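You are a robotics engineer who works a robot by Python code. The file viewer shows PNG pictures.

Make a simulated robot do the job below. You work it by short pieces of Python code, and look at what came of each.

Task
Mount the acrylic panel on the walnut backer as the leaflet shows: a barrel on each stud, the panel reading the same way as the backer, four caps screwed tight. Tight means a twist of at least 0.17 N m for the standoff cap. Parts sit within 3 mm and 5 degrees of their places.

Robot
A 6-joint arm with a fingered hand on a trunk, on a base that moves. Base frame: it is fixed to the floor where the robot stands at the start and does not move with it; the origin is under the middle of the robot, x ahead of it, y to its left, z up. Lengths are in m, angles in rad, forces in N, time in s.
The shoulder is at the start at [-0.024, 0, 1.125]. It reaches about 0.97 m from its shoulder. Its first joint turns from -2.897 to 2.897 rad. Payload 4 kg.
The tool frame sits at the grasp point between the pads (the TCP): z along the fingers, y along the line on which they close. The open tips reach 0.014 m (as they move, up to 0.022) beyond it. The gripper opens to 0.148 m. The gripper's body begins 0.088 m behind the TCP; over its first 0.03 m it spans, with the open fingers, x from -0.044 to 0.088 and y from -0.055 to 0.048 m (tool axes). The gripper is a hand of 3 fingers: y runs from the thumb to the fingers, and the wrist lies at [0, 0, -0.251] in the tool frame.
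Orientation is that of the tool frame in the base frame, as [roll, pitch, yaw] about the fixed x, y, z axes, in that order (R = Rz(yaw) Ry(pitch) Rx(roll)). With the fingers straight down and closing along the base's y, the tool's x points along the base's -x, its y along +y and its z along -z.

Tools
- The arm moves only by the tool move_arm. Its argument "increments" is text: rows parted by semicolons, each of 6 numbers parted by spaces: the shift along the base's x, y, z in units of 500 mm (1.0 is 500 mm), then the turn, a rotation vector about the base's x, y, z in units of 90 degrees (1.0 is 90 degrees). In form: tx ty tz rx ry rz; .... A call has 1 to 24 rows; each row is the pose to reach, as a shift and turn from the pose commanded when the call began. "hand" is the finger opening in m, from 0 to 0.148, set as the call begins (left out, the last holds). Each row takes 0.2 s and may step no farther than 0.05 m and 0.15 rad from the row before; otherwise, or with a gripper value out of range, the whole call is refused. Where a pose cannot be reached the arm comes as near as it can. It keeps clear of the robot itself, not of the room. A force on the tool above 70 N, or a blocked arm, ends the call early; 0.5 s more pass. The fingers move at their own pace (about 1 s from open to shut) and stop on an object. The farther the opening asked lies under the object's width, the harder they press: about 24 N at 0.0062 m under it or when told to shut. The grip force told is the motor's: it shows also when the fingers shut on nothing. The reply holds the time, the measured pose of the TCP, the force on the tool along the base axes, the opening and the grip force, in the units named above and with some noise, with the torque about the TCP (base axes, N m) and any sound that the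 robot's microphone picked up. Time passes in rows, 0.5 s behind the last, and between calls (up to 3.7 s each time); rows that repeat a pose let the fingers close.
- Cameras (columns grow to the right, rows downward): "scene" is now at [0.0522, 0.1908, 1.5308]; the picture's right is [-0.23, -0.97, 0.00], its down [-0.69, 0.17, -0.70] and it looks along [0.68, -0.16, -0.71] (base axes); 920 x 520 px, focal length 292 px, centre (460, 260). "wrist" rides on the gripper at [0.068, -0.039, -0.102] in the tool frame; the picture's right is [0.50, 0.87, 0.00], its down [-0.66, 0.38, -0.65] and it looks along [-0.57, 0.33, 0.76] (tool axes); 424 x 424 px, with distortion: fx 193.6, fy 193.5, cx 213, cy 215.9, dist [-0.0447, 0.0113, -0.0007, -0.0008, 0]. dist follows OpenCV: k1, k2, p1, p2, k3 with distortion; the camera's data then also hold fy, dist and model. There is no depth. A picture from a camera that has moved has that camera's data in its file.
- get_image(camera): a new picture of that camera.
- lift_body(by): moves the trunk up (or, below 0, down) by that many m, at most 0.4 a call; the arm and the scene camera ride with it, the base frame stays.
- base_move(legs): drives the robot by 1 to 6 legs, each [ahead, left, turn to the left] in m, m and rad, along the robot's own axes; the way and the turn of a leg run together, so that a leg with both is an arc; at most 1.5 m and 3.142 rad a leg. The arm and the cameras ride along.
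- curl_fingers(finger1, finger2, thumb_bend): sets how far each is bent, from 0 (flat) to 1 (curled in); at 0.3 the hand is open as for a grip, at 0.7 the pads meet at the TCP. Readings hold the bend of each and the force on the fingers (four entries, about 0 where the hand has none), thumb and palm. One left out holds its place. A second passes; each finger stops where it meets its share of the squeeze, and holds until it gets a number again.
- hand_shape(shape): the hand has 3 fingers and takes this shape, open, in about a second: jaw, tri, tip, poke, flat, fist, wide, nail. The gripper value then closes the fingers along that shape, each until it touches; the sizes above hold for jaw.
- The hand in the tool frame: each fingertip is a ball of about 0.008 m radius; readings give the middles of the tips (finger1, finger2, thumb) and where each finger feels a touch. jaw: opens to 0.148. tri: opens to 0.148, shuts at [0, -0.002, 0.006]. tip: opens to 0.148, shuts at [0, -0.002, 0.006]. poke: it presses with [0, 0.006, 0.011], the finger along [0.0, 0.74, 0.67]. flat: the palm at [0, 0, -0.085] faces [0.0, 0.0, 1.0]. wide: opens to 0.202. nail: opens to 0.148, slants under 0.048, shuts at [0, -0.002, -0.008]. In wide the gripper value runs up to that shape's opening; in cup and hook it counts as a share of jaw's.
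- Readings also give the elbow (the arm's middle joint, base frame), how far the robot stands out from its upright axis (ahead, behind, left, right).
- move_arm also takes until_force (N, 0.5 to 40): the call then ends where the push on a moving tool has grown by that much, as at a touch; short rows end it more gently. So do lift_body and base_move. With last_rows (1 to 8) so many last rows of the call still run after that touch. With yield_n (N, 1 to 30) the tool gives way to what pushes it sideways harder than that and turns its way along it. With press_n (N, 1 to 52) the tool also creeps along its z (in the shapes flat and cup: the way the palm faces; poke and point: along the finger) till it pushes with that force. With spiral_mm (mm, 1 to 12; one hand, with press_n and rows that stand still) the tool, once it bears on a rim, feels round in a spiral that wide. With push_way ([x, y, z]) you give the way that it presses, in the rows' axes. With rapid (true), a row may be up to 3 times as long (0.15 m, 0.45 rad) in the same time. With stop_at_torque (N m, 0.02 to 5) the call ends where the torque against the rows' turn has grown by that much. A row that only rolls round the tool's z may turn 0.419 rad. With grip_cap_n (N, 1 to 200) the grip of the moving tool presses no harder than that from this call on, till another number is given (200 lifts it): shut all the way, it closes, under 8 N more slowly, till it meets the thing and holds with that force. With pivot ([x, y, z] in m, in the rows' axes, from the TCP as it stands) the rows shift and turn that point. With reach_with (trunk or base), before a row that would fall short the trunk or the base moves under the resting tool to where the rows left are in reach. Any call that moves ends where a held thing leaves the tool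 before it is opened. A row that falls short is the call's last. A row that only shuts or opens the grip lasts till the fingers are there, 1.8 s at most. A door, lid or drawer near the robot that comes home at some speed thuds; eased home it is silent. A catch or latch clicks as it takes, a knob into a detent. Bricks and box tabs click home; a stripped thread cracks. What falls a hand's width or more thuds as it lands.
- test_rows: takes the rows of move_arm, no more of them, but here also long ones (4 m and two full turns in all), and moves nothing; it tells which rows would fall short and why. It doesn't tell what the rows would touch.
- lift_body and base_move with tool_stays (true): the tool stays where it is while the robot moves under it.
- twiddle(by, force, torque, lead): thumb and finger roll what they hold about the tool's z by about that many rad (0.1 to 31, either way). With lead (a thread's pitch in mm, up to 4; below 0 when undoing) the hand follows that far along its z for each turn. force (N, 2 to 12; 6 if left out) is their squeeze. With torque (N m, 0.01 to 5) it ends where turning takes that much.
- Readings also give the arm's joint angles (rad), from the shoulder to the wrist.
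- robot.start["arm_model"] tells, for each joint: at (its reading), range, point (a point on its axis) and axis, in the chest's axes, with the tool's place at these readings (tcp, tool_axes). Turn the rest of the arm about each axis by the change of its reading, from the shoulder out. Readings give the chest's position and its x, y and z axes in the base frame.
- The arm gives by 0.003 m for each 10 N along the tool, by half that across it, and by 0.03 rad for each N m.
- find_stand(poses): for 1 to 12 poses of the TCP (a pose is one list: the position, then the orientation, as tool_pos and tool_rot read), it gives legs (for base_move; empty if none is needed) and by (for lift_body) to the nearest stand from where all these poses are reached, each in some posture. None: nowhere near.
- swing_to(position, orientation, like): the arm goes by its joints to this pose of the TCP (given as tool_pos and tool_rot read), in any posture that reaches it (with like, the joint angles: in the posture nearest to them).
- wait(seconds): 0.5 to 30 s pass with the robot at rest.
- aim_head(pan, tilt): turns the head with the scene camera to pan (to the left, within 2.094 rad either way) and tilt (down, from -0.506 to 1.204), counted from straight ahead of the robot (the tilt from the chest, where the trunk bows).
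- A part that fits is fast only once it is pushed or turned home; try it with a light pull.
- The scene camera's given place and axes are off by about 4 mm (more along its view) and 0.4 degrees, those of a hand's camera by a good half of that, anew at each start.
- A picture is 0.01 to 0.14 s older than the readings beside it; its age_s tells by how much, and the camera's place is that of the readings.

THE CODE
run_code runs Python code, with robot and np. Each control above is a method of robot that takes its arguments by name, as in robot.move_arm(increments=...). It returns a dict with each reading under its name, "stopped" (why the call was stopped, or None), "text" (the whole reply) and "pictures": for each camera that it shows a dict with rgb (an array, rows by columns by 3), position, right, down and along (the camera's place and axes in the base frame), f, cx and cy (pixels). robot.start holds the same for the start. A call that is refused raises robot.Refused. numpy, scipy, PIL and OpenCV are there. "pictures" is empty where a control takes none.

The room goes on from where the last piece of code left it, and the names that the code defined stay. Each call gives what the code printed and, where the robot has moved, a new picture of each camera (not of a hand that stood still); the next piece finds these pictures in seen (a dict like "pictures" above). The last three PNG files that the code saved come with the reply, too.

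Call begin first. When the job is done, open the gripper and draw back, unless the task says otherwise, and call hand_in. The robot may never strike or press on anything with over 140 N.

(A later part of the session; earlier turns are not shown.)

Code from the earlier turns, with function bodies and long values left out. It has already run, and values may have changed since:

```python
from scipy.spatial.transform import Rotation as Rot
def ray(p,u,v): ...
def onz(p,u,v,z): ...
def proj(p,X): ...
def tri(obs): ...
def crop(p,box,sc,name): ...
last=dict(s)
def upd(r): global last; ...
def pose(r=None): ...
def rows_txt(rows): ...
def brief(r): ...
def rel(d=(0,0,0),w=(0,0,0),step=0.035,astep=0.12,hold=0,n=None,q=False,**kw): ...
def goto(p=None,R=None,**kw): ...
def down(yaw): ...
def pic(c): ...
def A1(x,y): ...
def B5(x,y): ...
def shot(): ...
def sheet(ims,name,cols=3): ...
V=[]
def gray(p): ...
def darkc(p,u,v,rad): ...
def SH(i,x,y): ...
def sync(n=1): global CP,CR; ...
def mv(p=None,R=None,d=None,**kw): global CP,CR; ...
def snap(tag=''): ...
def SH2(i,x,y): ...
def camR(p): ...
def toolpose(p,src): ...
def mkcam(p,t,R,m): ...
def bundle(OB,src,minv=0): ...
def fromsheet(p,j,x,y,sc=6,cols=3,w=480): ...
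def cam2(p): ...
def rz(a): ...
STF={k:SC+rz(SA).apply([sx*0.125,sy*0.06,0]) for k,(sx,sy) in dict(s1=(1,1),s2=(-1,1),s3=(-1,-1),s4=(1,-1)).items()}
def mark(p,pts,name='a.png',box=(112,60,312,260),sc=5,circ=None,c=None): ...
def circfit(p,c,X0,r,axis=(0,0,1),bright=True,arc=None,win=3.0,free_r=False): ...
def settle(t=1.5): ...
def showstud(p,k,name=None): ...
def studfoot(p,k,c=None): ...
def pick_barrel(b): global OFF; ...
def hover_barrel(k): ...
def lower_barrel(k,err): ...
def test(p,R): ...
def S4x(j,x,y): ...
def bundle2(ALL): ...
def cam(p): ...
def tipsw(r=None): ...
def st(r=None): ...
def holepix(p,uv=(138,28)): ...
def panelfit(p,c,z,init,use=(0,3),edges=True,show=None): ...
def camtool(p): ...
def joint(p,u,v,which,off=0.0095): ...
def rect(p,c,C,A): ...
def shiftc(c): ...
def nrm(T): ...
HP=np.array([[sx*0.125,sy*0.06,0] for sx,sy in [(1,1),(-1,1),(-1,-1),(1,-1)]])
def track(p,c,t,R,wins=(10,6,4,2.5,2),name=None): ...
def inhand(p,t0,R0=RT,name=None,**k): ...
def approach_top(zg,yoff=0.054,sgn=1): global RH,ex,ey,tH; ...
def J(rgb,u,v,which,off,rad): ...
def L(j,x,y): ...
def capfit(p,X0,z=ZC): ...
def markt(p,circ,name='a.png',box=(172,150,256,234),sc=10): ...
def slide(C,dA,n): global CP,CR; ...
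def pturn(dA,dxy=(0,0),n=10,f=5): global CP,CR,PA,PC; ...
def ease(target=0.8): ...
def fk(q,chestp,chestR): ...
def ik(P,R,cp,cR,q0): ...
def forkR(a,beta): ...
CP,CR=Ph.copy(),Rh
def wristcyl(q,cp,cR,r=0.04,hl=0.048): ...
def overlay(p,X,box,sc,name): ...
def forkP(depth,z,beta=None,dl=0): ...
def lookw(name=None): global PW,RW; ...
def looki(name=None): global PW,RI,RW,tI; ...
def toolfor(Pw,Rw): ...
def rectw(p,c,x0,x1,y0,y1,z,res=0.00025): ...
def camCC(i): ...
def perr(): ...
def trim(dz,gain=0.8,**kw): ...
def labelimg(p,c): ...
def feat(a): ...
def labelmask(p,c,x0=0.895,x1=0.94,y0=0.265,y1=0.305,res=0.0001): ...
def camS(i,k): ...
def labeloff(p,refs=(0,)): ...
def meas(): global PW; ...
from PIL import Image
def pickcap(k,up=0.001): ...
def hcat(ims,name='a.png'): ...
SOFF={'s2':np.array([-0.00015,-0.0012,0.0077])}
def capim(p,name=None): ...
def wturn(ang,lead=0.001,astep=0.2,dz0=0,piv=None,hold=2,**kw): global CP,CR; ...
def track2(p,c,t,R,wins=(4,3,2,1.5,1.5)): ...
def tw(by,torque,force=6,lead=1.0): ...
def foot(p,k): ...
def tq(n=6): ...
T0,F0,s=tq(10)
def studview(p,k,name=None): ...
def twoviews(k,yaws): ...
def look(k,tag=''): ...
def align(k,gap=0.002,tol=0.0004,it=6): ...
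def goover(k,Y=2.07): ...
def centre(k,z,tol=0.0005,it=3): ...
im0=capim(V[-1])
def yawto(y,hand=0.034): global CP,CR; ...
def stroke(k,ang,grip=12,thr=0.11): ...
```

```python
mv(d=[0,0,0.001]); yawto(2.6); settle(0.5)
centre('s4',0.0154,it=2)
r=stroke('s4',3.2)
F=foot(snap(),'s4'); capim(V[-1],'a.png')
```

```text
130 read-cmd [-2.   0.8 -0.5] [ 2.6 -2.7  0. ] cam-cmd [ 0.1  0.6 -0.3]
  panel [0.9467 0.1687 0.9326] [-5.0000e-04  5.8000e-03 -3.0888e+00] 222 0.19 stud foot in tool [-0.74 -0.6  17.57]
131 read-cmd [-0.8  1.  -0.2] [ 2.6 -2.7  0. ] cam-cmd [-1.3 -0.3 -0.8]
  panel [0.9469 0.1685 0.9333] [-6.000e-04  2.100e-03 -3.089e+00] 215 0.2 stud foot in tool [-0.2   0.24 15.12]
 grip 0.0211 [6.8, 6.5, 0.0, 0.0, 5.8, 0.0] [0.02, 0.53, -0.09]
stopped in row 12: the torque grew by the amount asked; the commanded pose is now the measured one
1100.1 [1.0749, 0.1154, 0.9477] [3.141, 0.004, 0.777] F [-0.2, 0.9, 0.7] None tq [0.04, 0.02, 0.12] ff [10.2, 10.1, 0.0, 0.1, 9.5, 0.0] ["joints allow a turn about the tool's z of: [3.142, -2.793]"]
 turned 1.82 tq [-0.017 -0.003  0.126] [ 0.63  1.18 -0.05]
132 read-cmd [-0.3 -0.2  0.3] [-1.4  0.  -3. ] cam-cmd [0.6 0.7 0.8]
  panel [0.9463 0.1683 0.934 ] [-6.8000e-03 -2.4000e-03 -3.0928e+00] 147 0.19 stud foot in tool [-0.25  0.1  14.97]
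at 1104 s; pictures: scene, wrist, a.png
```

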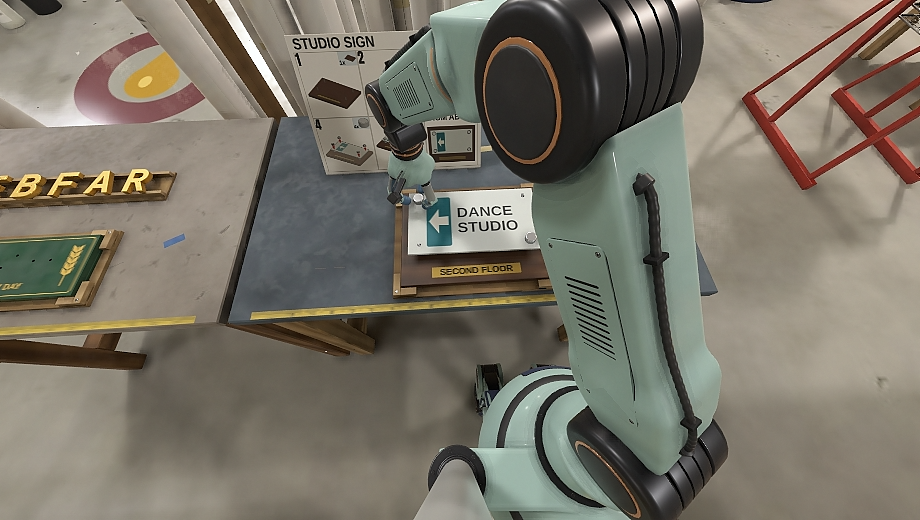

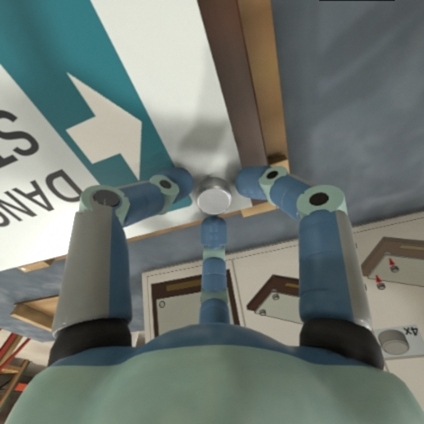

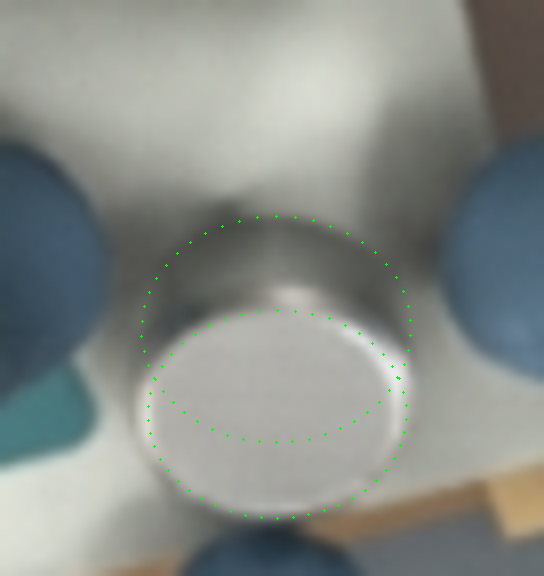

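```python
def tighten(k,maxn=12):
    global T0
    mv(d=[0,0,0.002],hand=0.034,grip_cap_n=200,hold=2)
    T0,F0,s=tq(8); print('base',T0.round(3),F0.round(2))
    r=mv(d=[0,0,-0.005],step=0.0005,until_force=2.0,q=True)
    mv(d=[0,0,-0.0012],hold=2); print('pre',last['tool_pos'],last.get('mean force'))
    r=mv(d=[0,0,0],hand=0,grip_cap_n=200,hold=4); st(r); print(r['finger_gap'],r['gripper_force'])
    hist=[]
    for i in range(maxn):
        r=wturn(0.05,lead=0,piv=np.zeros(3),hold=1)
        T,Fo,s=tq(4); hist.append((T-T0)[2]); print(i,'   tq',(T-T0).round(3),Fo.round(2),[round(x[2],4) if x else None for x in last['touch']])
        if hist[-1]>0.25 or (Fo[2]>5 and min(np.array(last['finger forces'])[[0,1,4]])<14): break
        if len(hist)>=3 and min(hist[-3:])>0.195: break
    T,Fo,s=tq(10); print('FINAL',(T-T0).round(3),Fo.round(2)); st()
tighten('s4')
```

```text
base [0.006 0.012 0.008] [0.02 0.12 0.  ]
pre [1.0747, 0.1158, 0.9469] [0.14, -0.46, 7.83]
1112.8 pos [1.0747, 0.1154, 0.9494] mf [-0.44, 0.55, 9.25] tq [0.07, 0.02, 0.01] ff [2.4, 2.5, 0.1, 0.1, 2.2, 0.0] 
   tips [[0.0141, 0.0077, 0.0074], [-0.0135, 0.0082, 0.0067], [-0.0003, -0.0164, 0.0061]] 
   touch [[0.0117, 0.0068, 0.0072], [-0.011, 0.0058, 0.0074], [0.0003, -0.0127, 0.0063]]
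0.0132 23.9
1113.5 [1.0748, 0.1158, 0.9469] [3.136, 0.001, 0.724] F [-0.1, 2.3, 7.8] None tq [0.03, -0.15, 0.0] ff [23.6, 23.9, 0.0, 0.0, 23.2, 0.0] ["joints allow a turn about the tool's z of: [2.967, -2.793]"]
0    tq [-0.031 -0.155  0.005] [-0.05  2.26 11.32] [0.0086, 0.0084, 0.0053]
1116.0 [1.076, 0.1152, 0.9479] [3.133, 0.006, 0.68] F [-2.8, 3.0, 8.1] None tq [0.19, -0.04, -0.03] ff [21.1, 22.8, 0.0, 0.0, 24.0, 0.0] ["joints allow a turn about the tool's z of: [2.967, -2.967]"]
1    tq [ 0.046 -0.175 -0.048] [-1.11  3.37 13.94] [0.0074, 0.0081, 0.0049]
1118.7 [1.0761, 0.1154, 0.948] [3.134, 0.006, 0.624] F [-1.7, 2.4, 13.5] None tq [-0.01, -0.21, 0.04] ff [28.2, 24.2, 0.0, 0.1, 24.9, 0.1] ["joints allow a turn about the tool's z of: [2.967, -2.967]"]
2    tq [ 0.006 -0.17   0.015] [-2.42  2.43 13.18] [0.0086, 0.0077, 0.0049]
1121.4 [1.076, 0.1174, 0.9489] [3.139, 0.002, 0.575] F [2.0, 4.1, 13.2] None tq [0.03, -0.06, -0.13] ff [38.7, 26.1, 0.0, 0.1, 22.6, 0.0] ["joints allow a turn about the tool's z of: [2.793, -2.967]"]
3    tq [-0.016 -0.085 -0.118] [ 1.16  3.52 13.78] [0.0059, 0.0081, 0.005]
1124.1 [1.0758, 0.1171, 0.9487] [3.138, 0.008, 0.522] F [0.5, 4.4, 13.8] None tq [-0.05, -0.05, -0.08] ff [35.2, 23.8, 0.0, 0.0, 23.7, 0.1] ["joints allow a turn about the tool's z of: [2.793, -3.142]"]
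4    tq [-0.014 -0.07  -0.02 ] [ 0.31  4.89 13.32] [0.0051, 0.0101, 0.0056]
1126.6 [1.0759, 0.117, 0.9486] [3.135, 0.005, 0.481] F [-0.2, 5.1, 13.3] None tq [-0.03, -0.02, 0.03] ff [32.8, 24.2, 0.0, 0.1, 24.7, 0.0] ["joints allow a turn about the tool's z of: [2.793, -3.142]"]
5    tq [-0.001 -0.085  0.012] [ 0.21  4.79 13.34] [0.0051, 0.0085, 0.0042]
1129.5 [1.0691, 0.1225, 0.9452] [-3.13, 0.01, 0.429] F [-16.6, 17.6, 5.5] None tq [0.07, -0.03, 0.03] ff [0.0, 0.1, 0.1, 0.0, 0.1, 0.0] ["joints allow a turn about the tool's z of: [2.793, -3.142]"]
6    tq [ 0.219  0.375 -0.215] [-20.49   8.82   8.93] [None, 0.0076, -0.0003]
FINAL [-0.063  0.078  0.051] [-14.19  -3.06   6.25]
1136.9 pos [1.0695, 0.115, 0.9455] mf [-14.08, -3.19, 5.93] tq [-0.06, 0.07, 0.07] ff [0.1, 22.8, 0.0, 0.0, 10.2, 0.1] 
   tips [[-0.0265, -0.0131, -0.019], [-0.0023, -0.011, 0.002], [-0.0001, 0.0156, -0.0047]] 
   touch [None, [-0.001, -0.0099, 0.0094], [0.0044, 0.0116, 0.0008]]
at 1137 s; pictures: scene, wrist
```

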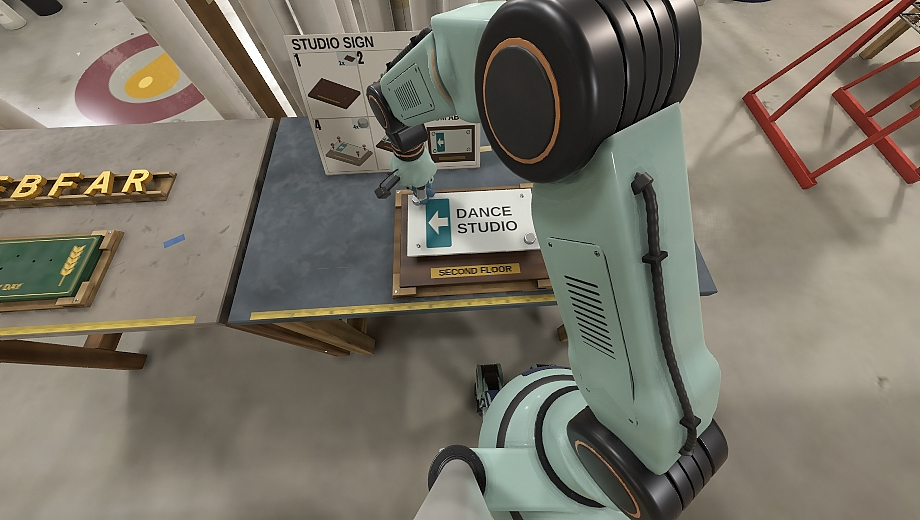

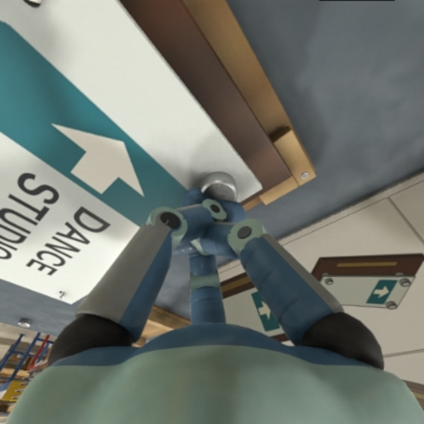

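```python
print(CP)
r=mv(d=[0,0,0.03],step=0.005,hold=1); st(r)
r=mv(d=[0,0,0],hand=0.06,hold=6); st(r)
r=mv(d=[0,0,0],hand=0.036,hold=4); st(r)
settle(1); p=snap('after slip'); F=foot(p,'s4')
Image.fromarray(p['rgb']).resize((1272,1272),Image.BICUBIC).save('a.png')
```

```text
[1.0749 0.1154 0.9435]
{'t': 1138.1, 'tool_pos': [1.0741, 0.1167, 0.9558], 'tool_rot': [-3.135, 0.012, 0.427], 'wrist_force': [4.3, 2.5, 10.9], 'wrist_torque': [0.12, -0.02, -0.05], 'finger_gap': 0.0, 'gripper_force': 23.9, 'stopped': 'stopped in row 5: the held thing left the tool; the commanded pose is now the measured one'}
   ["joints allow a turn about the tool's z of: [2.793, -3.142]", 'stopped in row 5: the held thing left the tool; the commanded pose is now the measured one']
1138.1 pos [1.0741, 0.1167, 0.9558] mf None tq [0.12, -0.02, -0.05] ff [0.0, 0.0, 0.0, 0.0, 0.0, 0.0] 
   tips [[-0.0256, -0.0134, -0.0172], [-0.0015, -0.009, 0.002], [0.0002, 0.0122, -0.0041]] 
   touch None
1141.0 pos [1.0724, 0.1164, 0.9556] mf [0.47, 0.5, 1.85] tq [0.03, 0.0, 0.0] ff [0.0, 0.0, 0.1, 0.0, 0.0, 0.0] 
   tips [[0.0332, 0.0191, 0.0055], [-0.0323, 0.0192, 0.0067], [0.0, -0.0378, 0.0061]] 
   touch None
1142.8 pos [1.0724, 0.1164, 0.9555] mf [-0.12, -0.19, 0.14] tq [0.01, -0.01, -0.02] ff [0.0, 0.0, 0.0, 0.0, 0.1, 0.0] 
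   tips [[0.0231, 0.0125, 0.0064], [-0.0223, 0.0134, 0.0066], [0.0006, -0.0264, 0.0057]] 
   touch None
133 read-cmd [-1.7 -0.3 -0.3] [0. 0. 0.] cam-cmd [-1.4 -0.2 -0.2]
  panel [0.946  0.1707 0.9332] [-2.700e-03 -1.100e-03 -3.082e+00] 167 0.1 stud foot in tool [ 3.66 -1.25 22.49]
at 1144 s; pictures: scene, wrist, a.png
```

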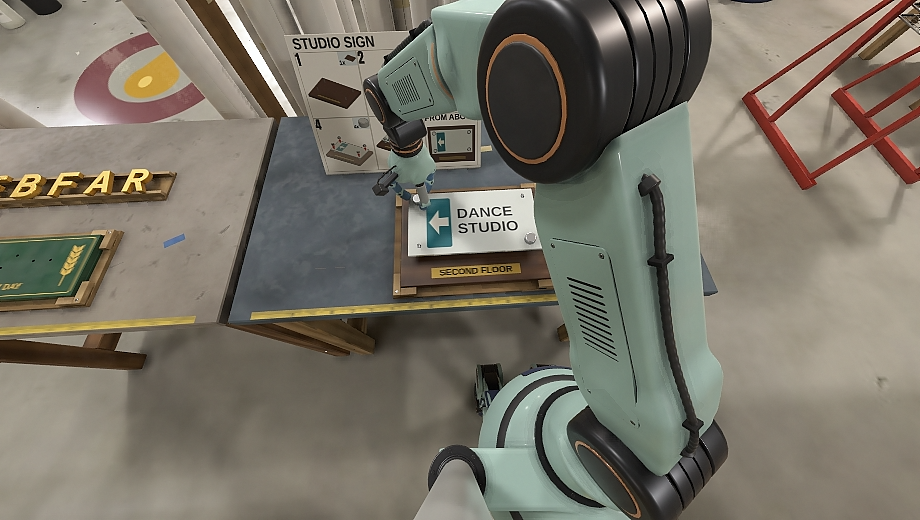

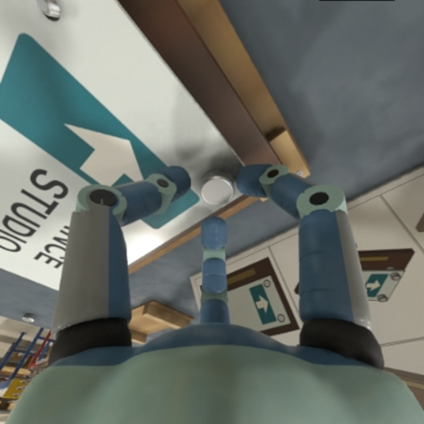

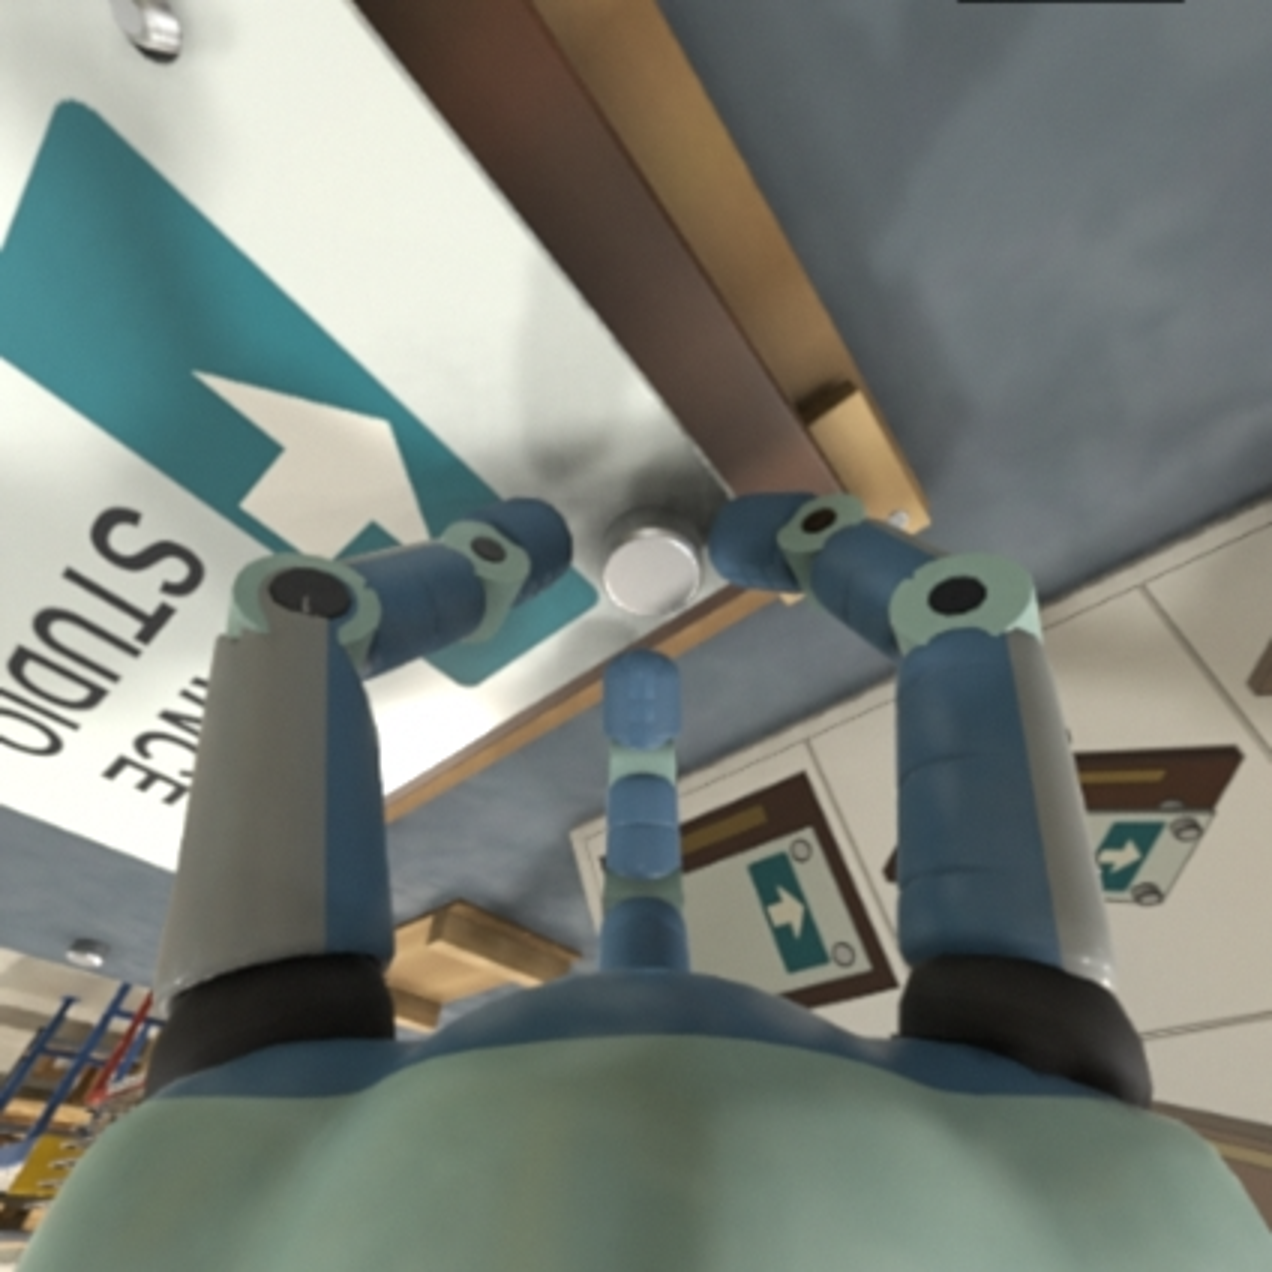

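```python
mv(d=[0,0,0.012],step=0.006); 
TP0=np.array([0.9464,0.170,0.9335]); RP0=Rot.from_rotvec([0,0,0.058-np.pi])
ims=[]
for yw in (0.43,2.0):
    mv(p=[1.0748,0.1175,0.968],R=down(yw)); settle(1); p=snap('capview'); c=cam(p)
    t,R,n,e=track2(p,c,TP0,RP0); Hs=t+R.apply(HP); H=Hs[np.argmin(np.linalg.norm(Hs[:,:2]-STF['s4'][:2],axis=1))]
    print(t.round(4),R.as_euler('xyz').round(4),n,e,H.round(4))
    ims.append(mark(p,[],name=None,box=(183,145,245,210),sc=12,circ=[(H+[0,0,0.0],0.0123),(H+[0,0,0.0113],0.0123),(H+[0,0,0.0128],0.0108)],c=c))
hcat(ims)
g=robot.get_image(camera='scene')['pictures']['scene']
Image.fromarray(g['rgb']).crop((370,160,590,310)).resize((1320,900),Image.BICUBIC).save('b.png')
```

```text
134 read-cmd [-3.1 -1.6 -2. ] [ 1.1  3.8 -4. ] cam-cmd [-2.8 -0.9 -2.6]
[0.9469 0.1694 0.9344] [-3.4000e-03 -1.4000e-03 -3.0831e+00] 205 0.09884018231728695 [1.0752 0.1169 0.9341]
135 read-cmd [-3.7 -1.1 -3.9] [-1.2 -2.3  0. ] cam-cmd [-3.7 -1.5 -2.7]
[0.9472 0.1707 0.934 ] [-0.0034 -0.0037 -3.0831] 244 0.15594663641364942 [1.0755 0.1181 0.9333]
at 1152 s; pictures: scene, wrist, a.png, b.png
```

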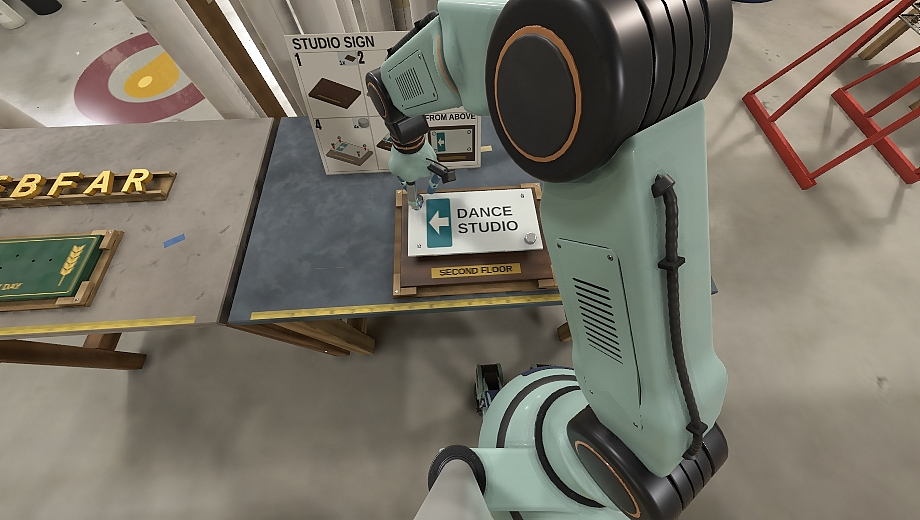

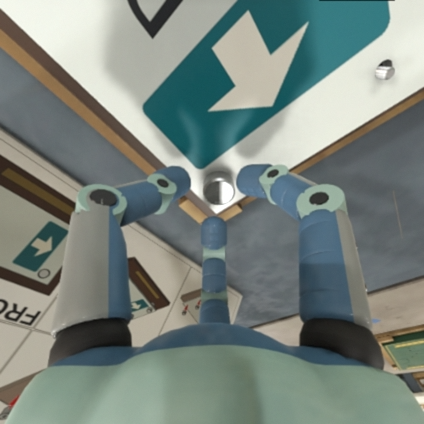

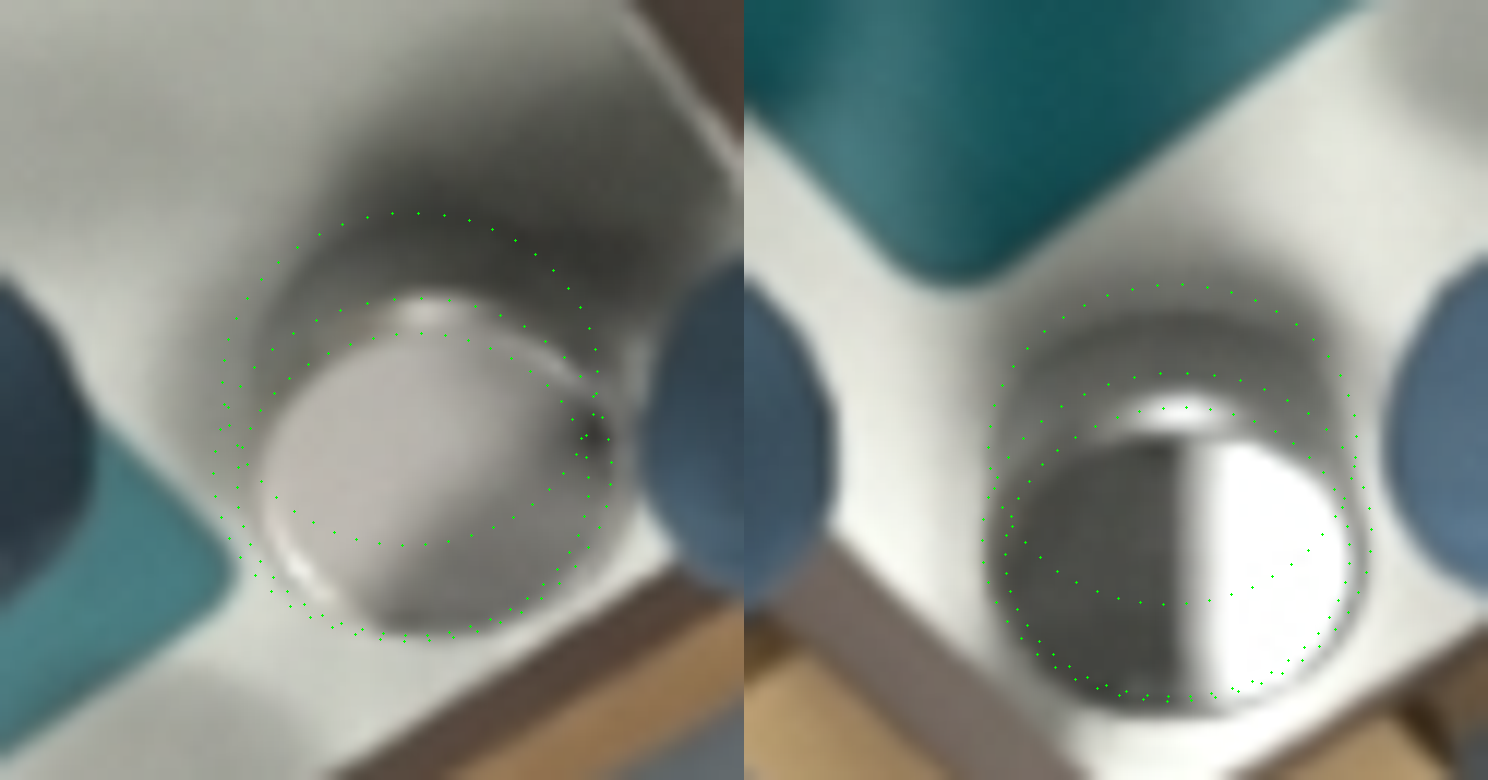

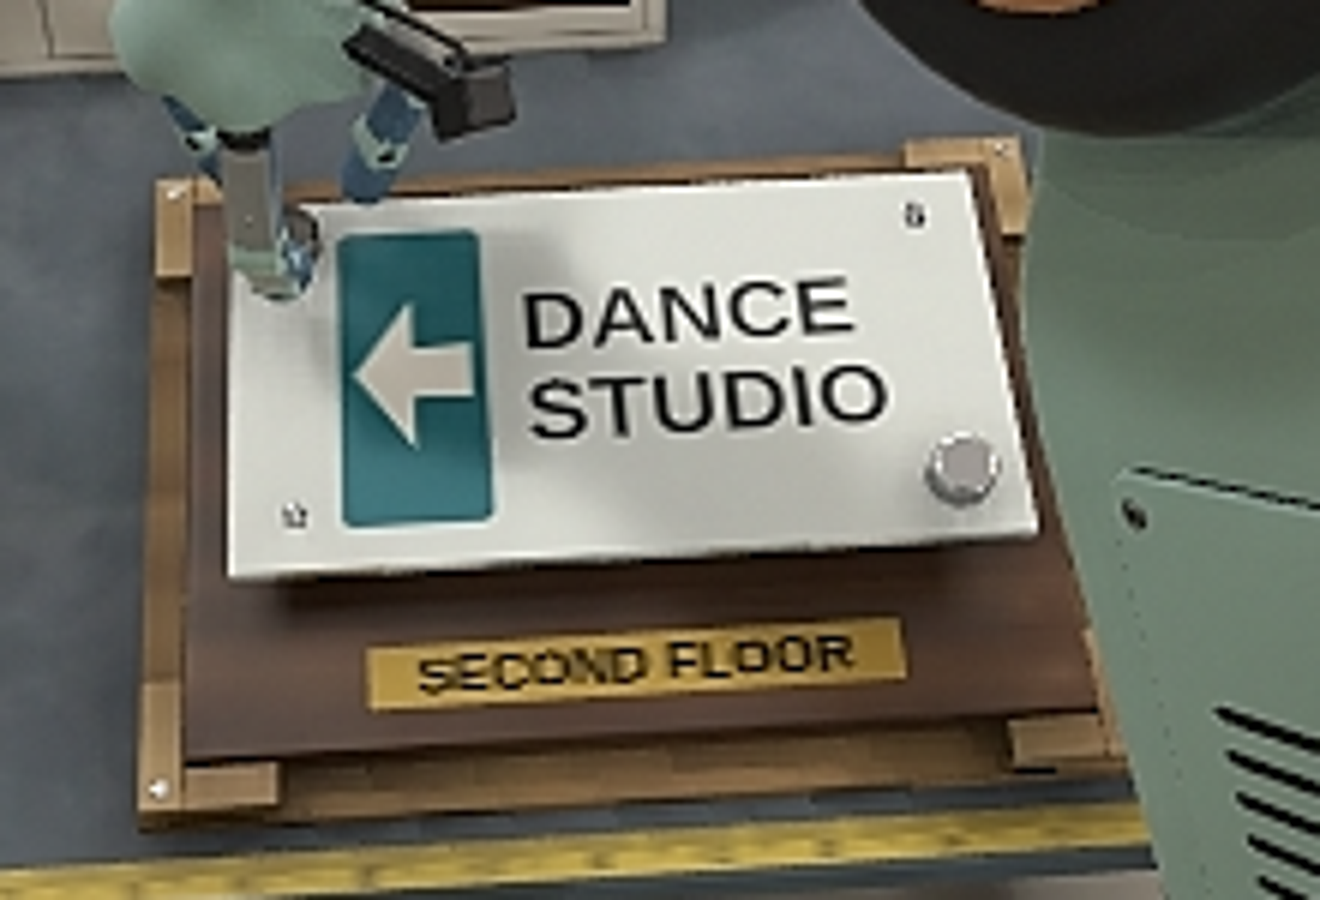

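```python
SOFF['s4']=np.array([0.0012,-0.0008,0.0075])
def lowgrip(k,fz=1.2):
    global T0
    centre(k,0.0168,tol=0.0005)
    T0,F0,s=tq(8); print('base',T0.round(3),F0.round(2))
    for i in range(10):
        mv(d=[0,0,-0.0005],hold=1); r=settle(0.6); f=r['mean force'][2]-F0[2]
        if f>fz: break
    print('pre',i,last['tool_pos'],last.get('mean force'),last['finger forces'],last['fingertips'])
    if f>4: mv(d=[0,0,0.0006],hold=1); r=settle(0.6); print('eased',r['mean force'])
    r=mv(d=[0,0,0],hand=0,grip_cap_n=10,hold=4); st(r)
    r=mv(d=[0,0,0],hand=0,grip_cap_n=200,hold=4); r=settle(1); st(r); print(r['finger_gap'],r['gripper_force'])
def turnup(maxn=10,step=0.05):
    hist=[]
    for i in range(maxn):
        r=wturn(step,lead=0,piv=np.zeros(3),hold=1)
        T,Fo,s=tq(4); hist.append((T-T0)[2]); print(i,'   tq',(T-T0).round(3),Fo.round(2),last['finger_gap'],[round(x[2],4) if x else None for x in (last.get('touch') or [])])
        if hist[-1]>0.25 or Fo[2]>5.5 or last['finger_gap']<0.018 or np.linalg.norm(Fo[:2])>8: break
        if len(hist)>=3 and min(hist[-3:])>0.195: break
    T,Fo,s=tq(8); print('FINAL',(T-T0).round(3),Fo.round(2)); st()
mv(d=[0,0,0],hand=0.034,R=down(1.0),hold=1)
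F=foot(snap(),'s4'); mv(d=CR.apply(F-[0,0,0.019]),step=0.004,hold=1); settle(0.5)
lowgrip('s4')
```

```text
136 read-cmd [-3.8 -1.6 -3.1] [-3.   2.7 -0. ] cam-cmd [-2.6 -0.5 -4.6]
  panel [0.9466 0.1702 0.9338] [-0.0047 -0.0045 -3.0844] 254 0.2 stud foot in tool [ 2.92  3.43 31.32]
137 read-cmd [-3.6 -1.9 -5.5] [-3.   2.7 -0. ] cam-cmd [-2.4 -0.7 -3.7]
  panel [0.9463 0.1704 0.9337] [-0.0074 -0.0057 -3.0845] 194 0.2 stud foot in tool [-0.02 -0.67 18.62]
138 read-cmd [-2.1 -0.3 -3.8] [-3.   2.7 -0. ] cam-cmd [-2.2 -0.5 -4.2]
  panel [0.9466 0.1706 0.9346] [-0.0071 -0.0069 -3.0847] 188 0.2 stud foot in tool [-0.89 -0.15 16.67]
139 read-cmd [-2.7 -0.9 -3.7] [-3.   2.7 -0. ] cam-cmd [-4.1  0.  -3.7]
  panel [0.946  0.1701 0.9338] [-0.0075 -0.0055 -3.084 ] 195 0.2 stud foot in tool [-0.24  0.71 17.55]
base [ 0.002  0.014 -0.004] [ 0.    0.04 -0.1 ]
pre 3 [1.0756, 0.1152, 0.9484] [-0.18, -0.12, 2.64] [0.1, 0.1, 0.0, 0.0, 0.0, 0.1] [[0.0228, 0.0121, 0.0061], [-0.0202, 0.0124, 0.0067], [0.0001, -0.0252, 0.006]]
1170.7 pos [1.0746, 0.1179, 0.9466] mf [-0.83, 0.25, 4.05] tq [0.0, 0.0, -0.02] ff [9.4, 9.3, 0.0, 0.0, 10.1, 0.1] 
   tips [[0.0139, 0.0082, 0.0062], [-0.0135, 0.0068, 0.0058], [-0.0008, -0.0127, 0.0054]] 
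   touch [[0.0127, 0.0072, 0.0061], [-0.0107, 0.0061, 0.0072], [-0.0003, -0.0107, 0.0067]]
1172.8 pos [1.0744, 0.1181, 0.9468] mf [-2.54, 0.99, 3.62] tq [-0.08, -0.09, 0.0] ff [21.8, 21.6, 0.1, 0.0, 23.7, 0.0] 
   tips [[0.014, 0.0063, 0.0059], [-0.0135, 0.0068, 0.0058], [0.0007, -0.0118, 0.0054]] 
   touch [[0.0116, 0.0073, 0.0097], [-0.0104, 0.0074, 0.0109], [0.0, -0.0114, 0.0048]]
0.0137 24.3
at 1173 s; pictures: scene, wrist
```

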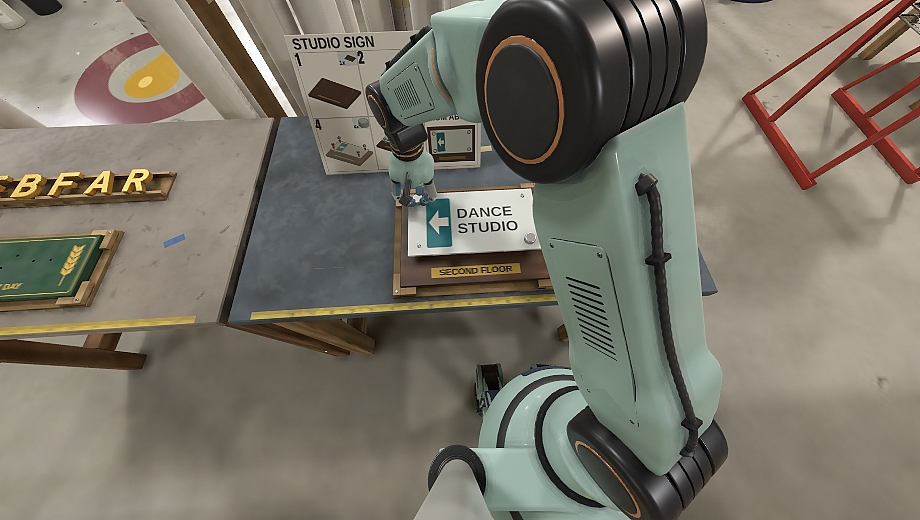

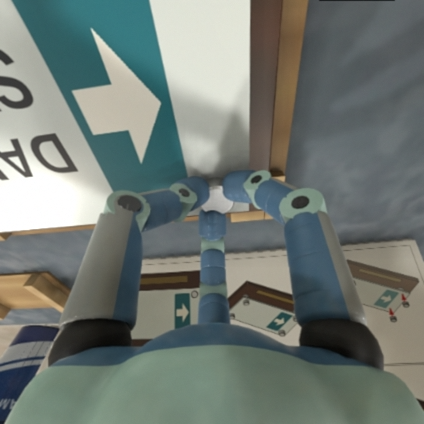

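```python
p=snap('odd grip'); print(last['text'])
g=robot.get_image(camera='scene')['pictures']['scene']
a=Image.fromarray(p['rgb']).crop((140,140,290,260)).resize((900,720),Image.BICUBIC)
b=Image.fromarray(V[121]['rgb']).crop((140,140,290,260)).resize((900,720),Image.BICUBIC)
hcat([a,b]); Image.fromarray(g['rgb']).crop((380,160,460,230)).resize((960,840),Image.BICUBIC).save('b.png')
```

```text
140 read-cmd [-4.3  0.7 -4.4] [-7.   0.2  1. ] cam-cmd [-3.5 -0.  -2.4]
t: 1173.3
tool_pos: [1.0744, 0.1181, 0.9468]
tool_rot: [3.138, 0.006, 1.001]
wrist_force: [-2.5, 1.7, 2.2]
mean force: [-2.25, 1.1, 3.59]
wrist_torque: [-0.08, -0.07, 0.0]
finger_gap: 0.0137
gripper_force: 23.1
shape: tip
bend: [0.66, 0.67, 0.67]
finger forces: [21.8, 21.5, 0.0, 0.0, 23.5, 0.0]
fingertips: [[0.014, 0.0063, 0.0059], [-0.0135, 0.0068, 0.0058], [0.0007, -0.0118, 0.0054]]
touch: [[0.0121, 0.0062, 0.0093], [-0.01, 0.0069, 0.0109], [-0.0003, -0.0107, 0.0053]]
joint angles: [-0.592, 0.576, 0.0, 1.581, -0.101, 0.873, -0.353]
elbow: [0.906, 0.3502, 1.3902]
trunk travel left (down, up): [-0.275, 0.042]
robot x, y, heading: [0.7744, 0.5612, -1.579]
stands out: [0.501, 0.278, 0.361, 0.26]
chest position: [0.7729, 0.6149, 1.1293]
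chest axes: [[-0.0045, -0.9913, -0.1318], [1.0, -0.0046, 0.0004], [-0.001, -0.1318, 0.9913]]
head pan, tilt: [0.0, 1.152]
at 1173 s; pictures: scene, wrist, a.png, b.png
```

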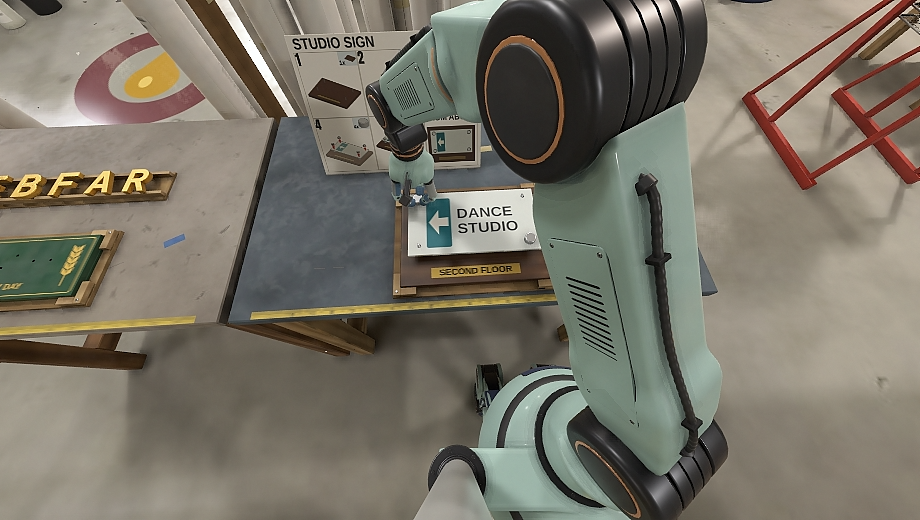

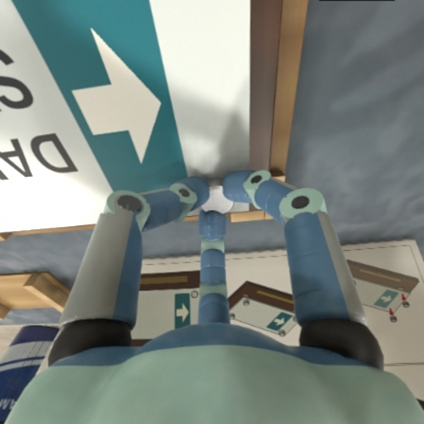

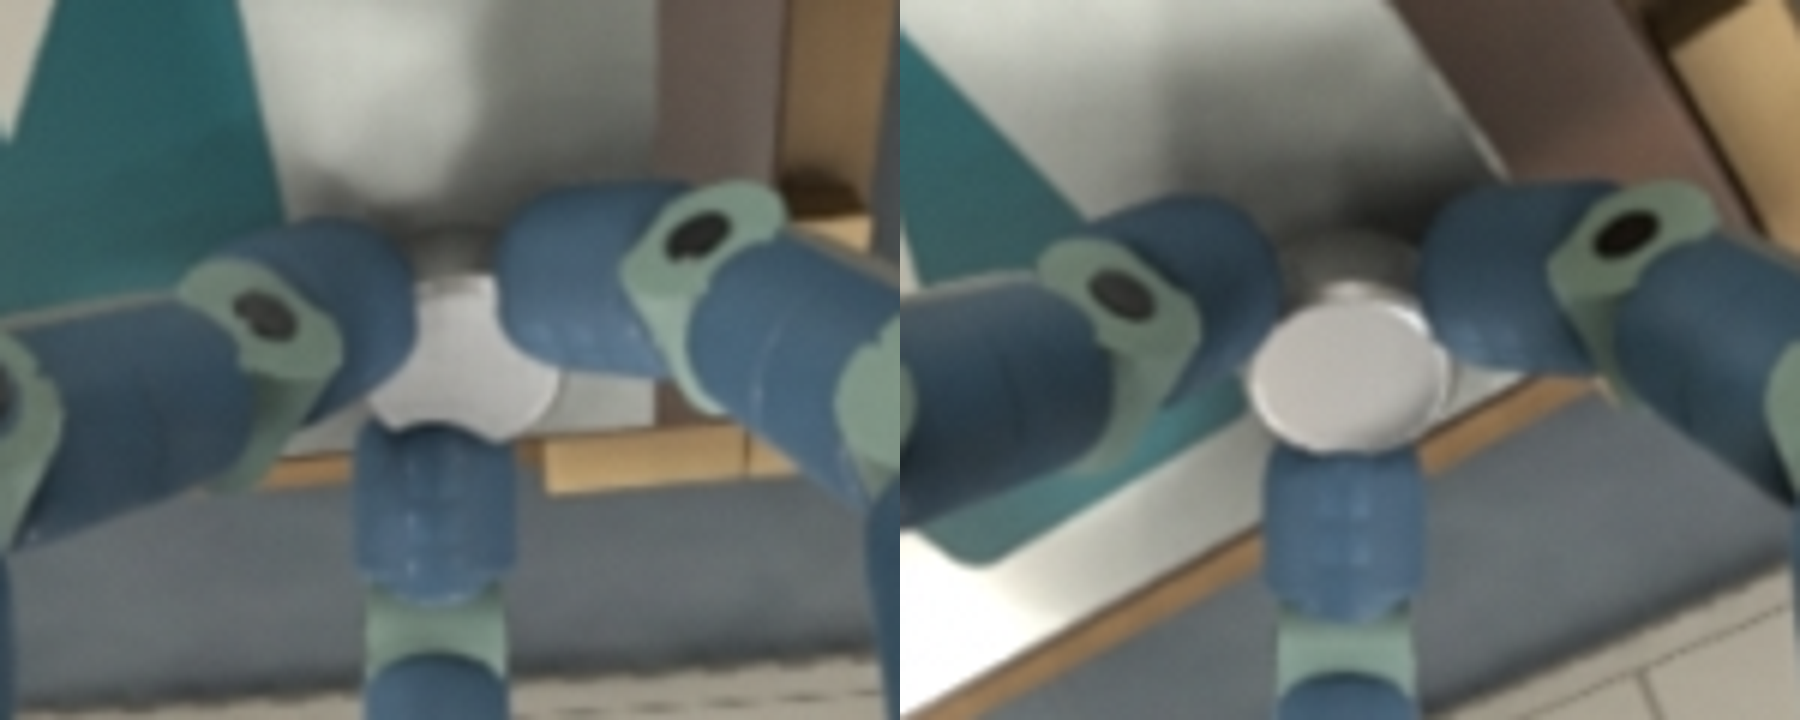

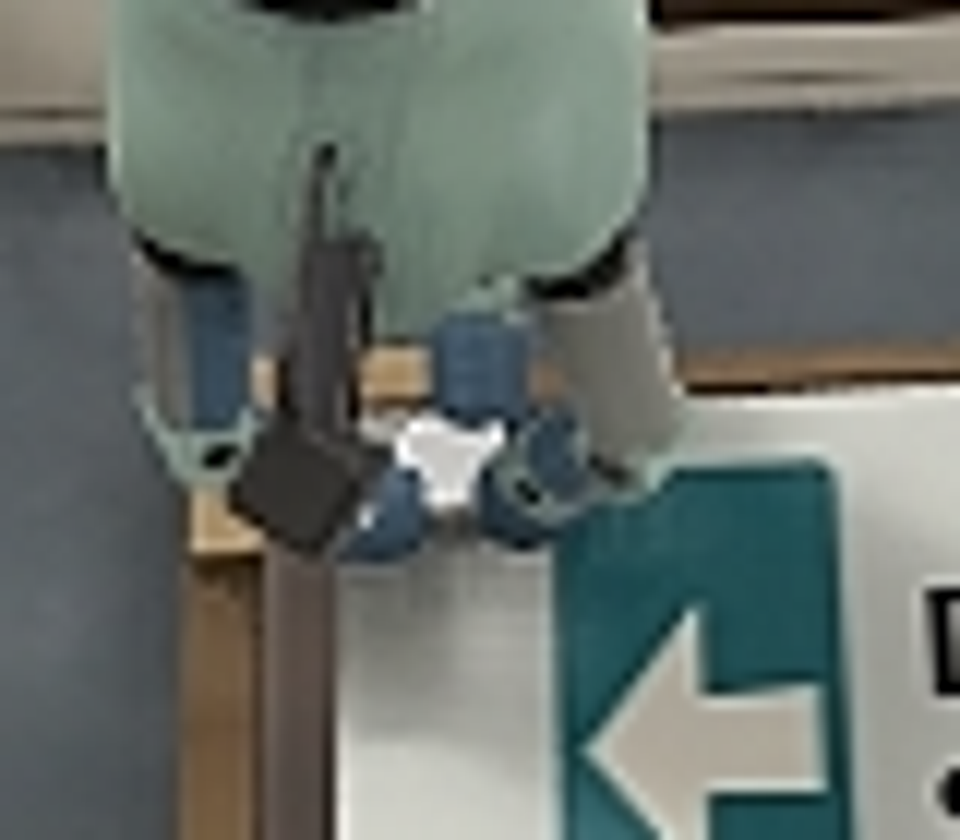

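```python
r=mv(d=[0,0,0],hand=0.036,hold=4); st(r)
r=mv(d=[0,0,0.005],hand=0.034,hold=3); st(r)
F=centre('s4',0.0157,it=4); r=settle(0.6); st(r)
T0,F0,s=tq(6); print('base',T0.round(3),F0.round(2))
r=mv(d=[0,0,0],hand=0,grip_cap_n=10,hold=4); st(r); print(r['finger_gap'])
p=snap(); foot(p,'s4'); capim(p,'a.png')
```

```text
1175.7 pos [1.0744, 0.1181, 0.9469] mf [-0.31, 0.09, 0.33] tq [0.02, -0.02, 0.0] ff [0.0, 0.1, 0.0, 0.1, 0.0, 0.0] 
   tips [[0.0231, 0.013, 0.0063], [-0.0219, 0.0132, 0.0057], [0.0004, -0.0262, 0.0059]] 
   touch None
1176.6 pos [1.0753, 0.116, 0.9525] mf [0.13, 0.13, 0.08] tq [-0.04, 0.03, 0.0] ff [0.0, 0.0, 0.0, 0.0, 0.1, 0.1] 
   tips [[0.0206, 0.0123, 0.0056], [-0.0208, 0.0139, 0.0047], [0.0001, -0.0249, 0.0062]] 
   touch None
141 read-cmd [-3.4 -1.5 -3.7] [-2.7  1.3  1. ] cam-cmd [-3.1 -2.1 -4.4]
  panel [0.9468 0.1695 0.9338] [-0.0059 -0.0054 -3.0825] 199 0.2 stud foot in tool [ 1.21  0.14 19.41]
142 read-cmd [-2.7 -1.7 -3.9] [-2.7  1.3  1. ] cam-cmd [-2.2 -1.4 -3. ]
  panel [0.9471 0.1697 0.9344] [-0.0065 -0.0051 -3.084 ] 189 0.2 stud foot in tool [-0.18 -0.32 15.81]
1179.5 pos [1.0766, 0.1164, 0.9486] mf [0.33, -0.11, 0.37] tq [0.02, 0.0, 0.03] ff [0.0, 0.1, 0.0, 0.0, 0.1, 0.0] 
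   tips [[0.0206, 0.0123, 0.0056], [-0.0208, 0.0139, 0.0047], [0.0001, -0.0249, 0.0062]] 
   touch None
base [ 0.002  0.012 -0.003] [ 0.14  0.11 -0.17]
1184.5 pos [1.0762, 0.1168, 0.9487] mf [-0.71, 0.68, 0.28] tq [0.0, 0.03, -0.02] ff [7.8, 7.4, 0.1, 0.0, 10.0, 0.0] 
   tips [[0.0163, 0.0086, 0.0058], [-0.0161, 0.0085, 0.0054], [-0.0008, -0.0174, 0.0058]] 
   touch [[0.0113, 0.0068, 0.006], [-0.0112, 0.0067, 0.0062], [-0.0004, -0.0116, 0.0065]]
0.0204
143 read-cmd [-3.1 -1.3 -3.8] [-4.4  2.4  1. ] cam-cmd [-2.5 -1.  -2.8]
  panel [0.9471 0.1697 0.9343] [-0.0048 -0.0061 -3.0842] 182 0.2 stud foot in tool [-0.42  0.26 16.02]
at 1185 s; pictures: scene, wrist, a.png
```

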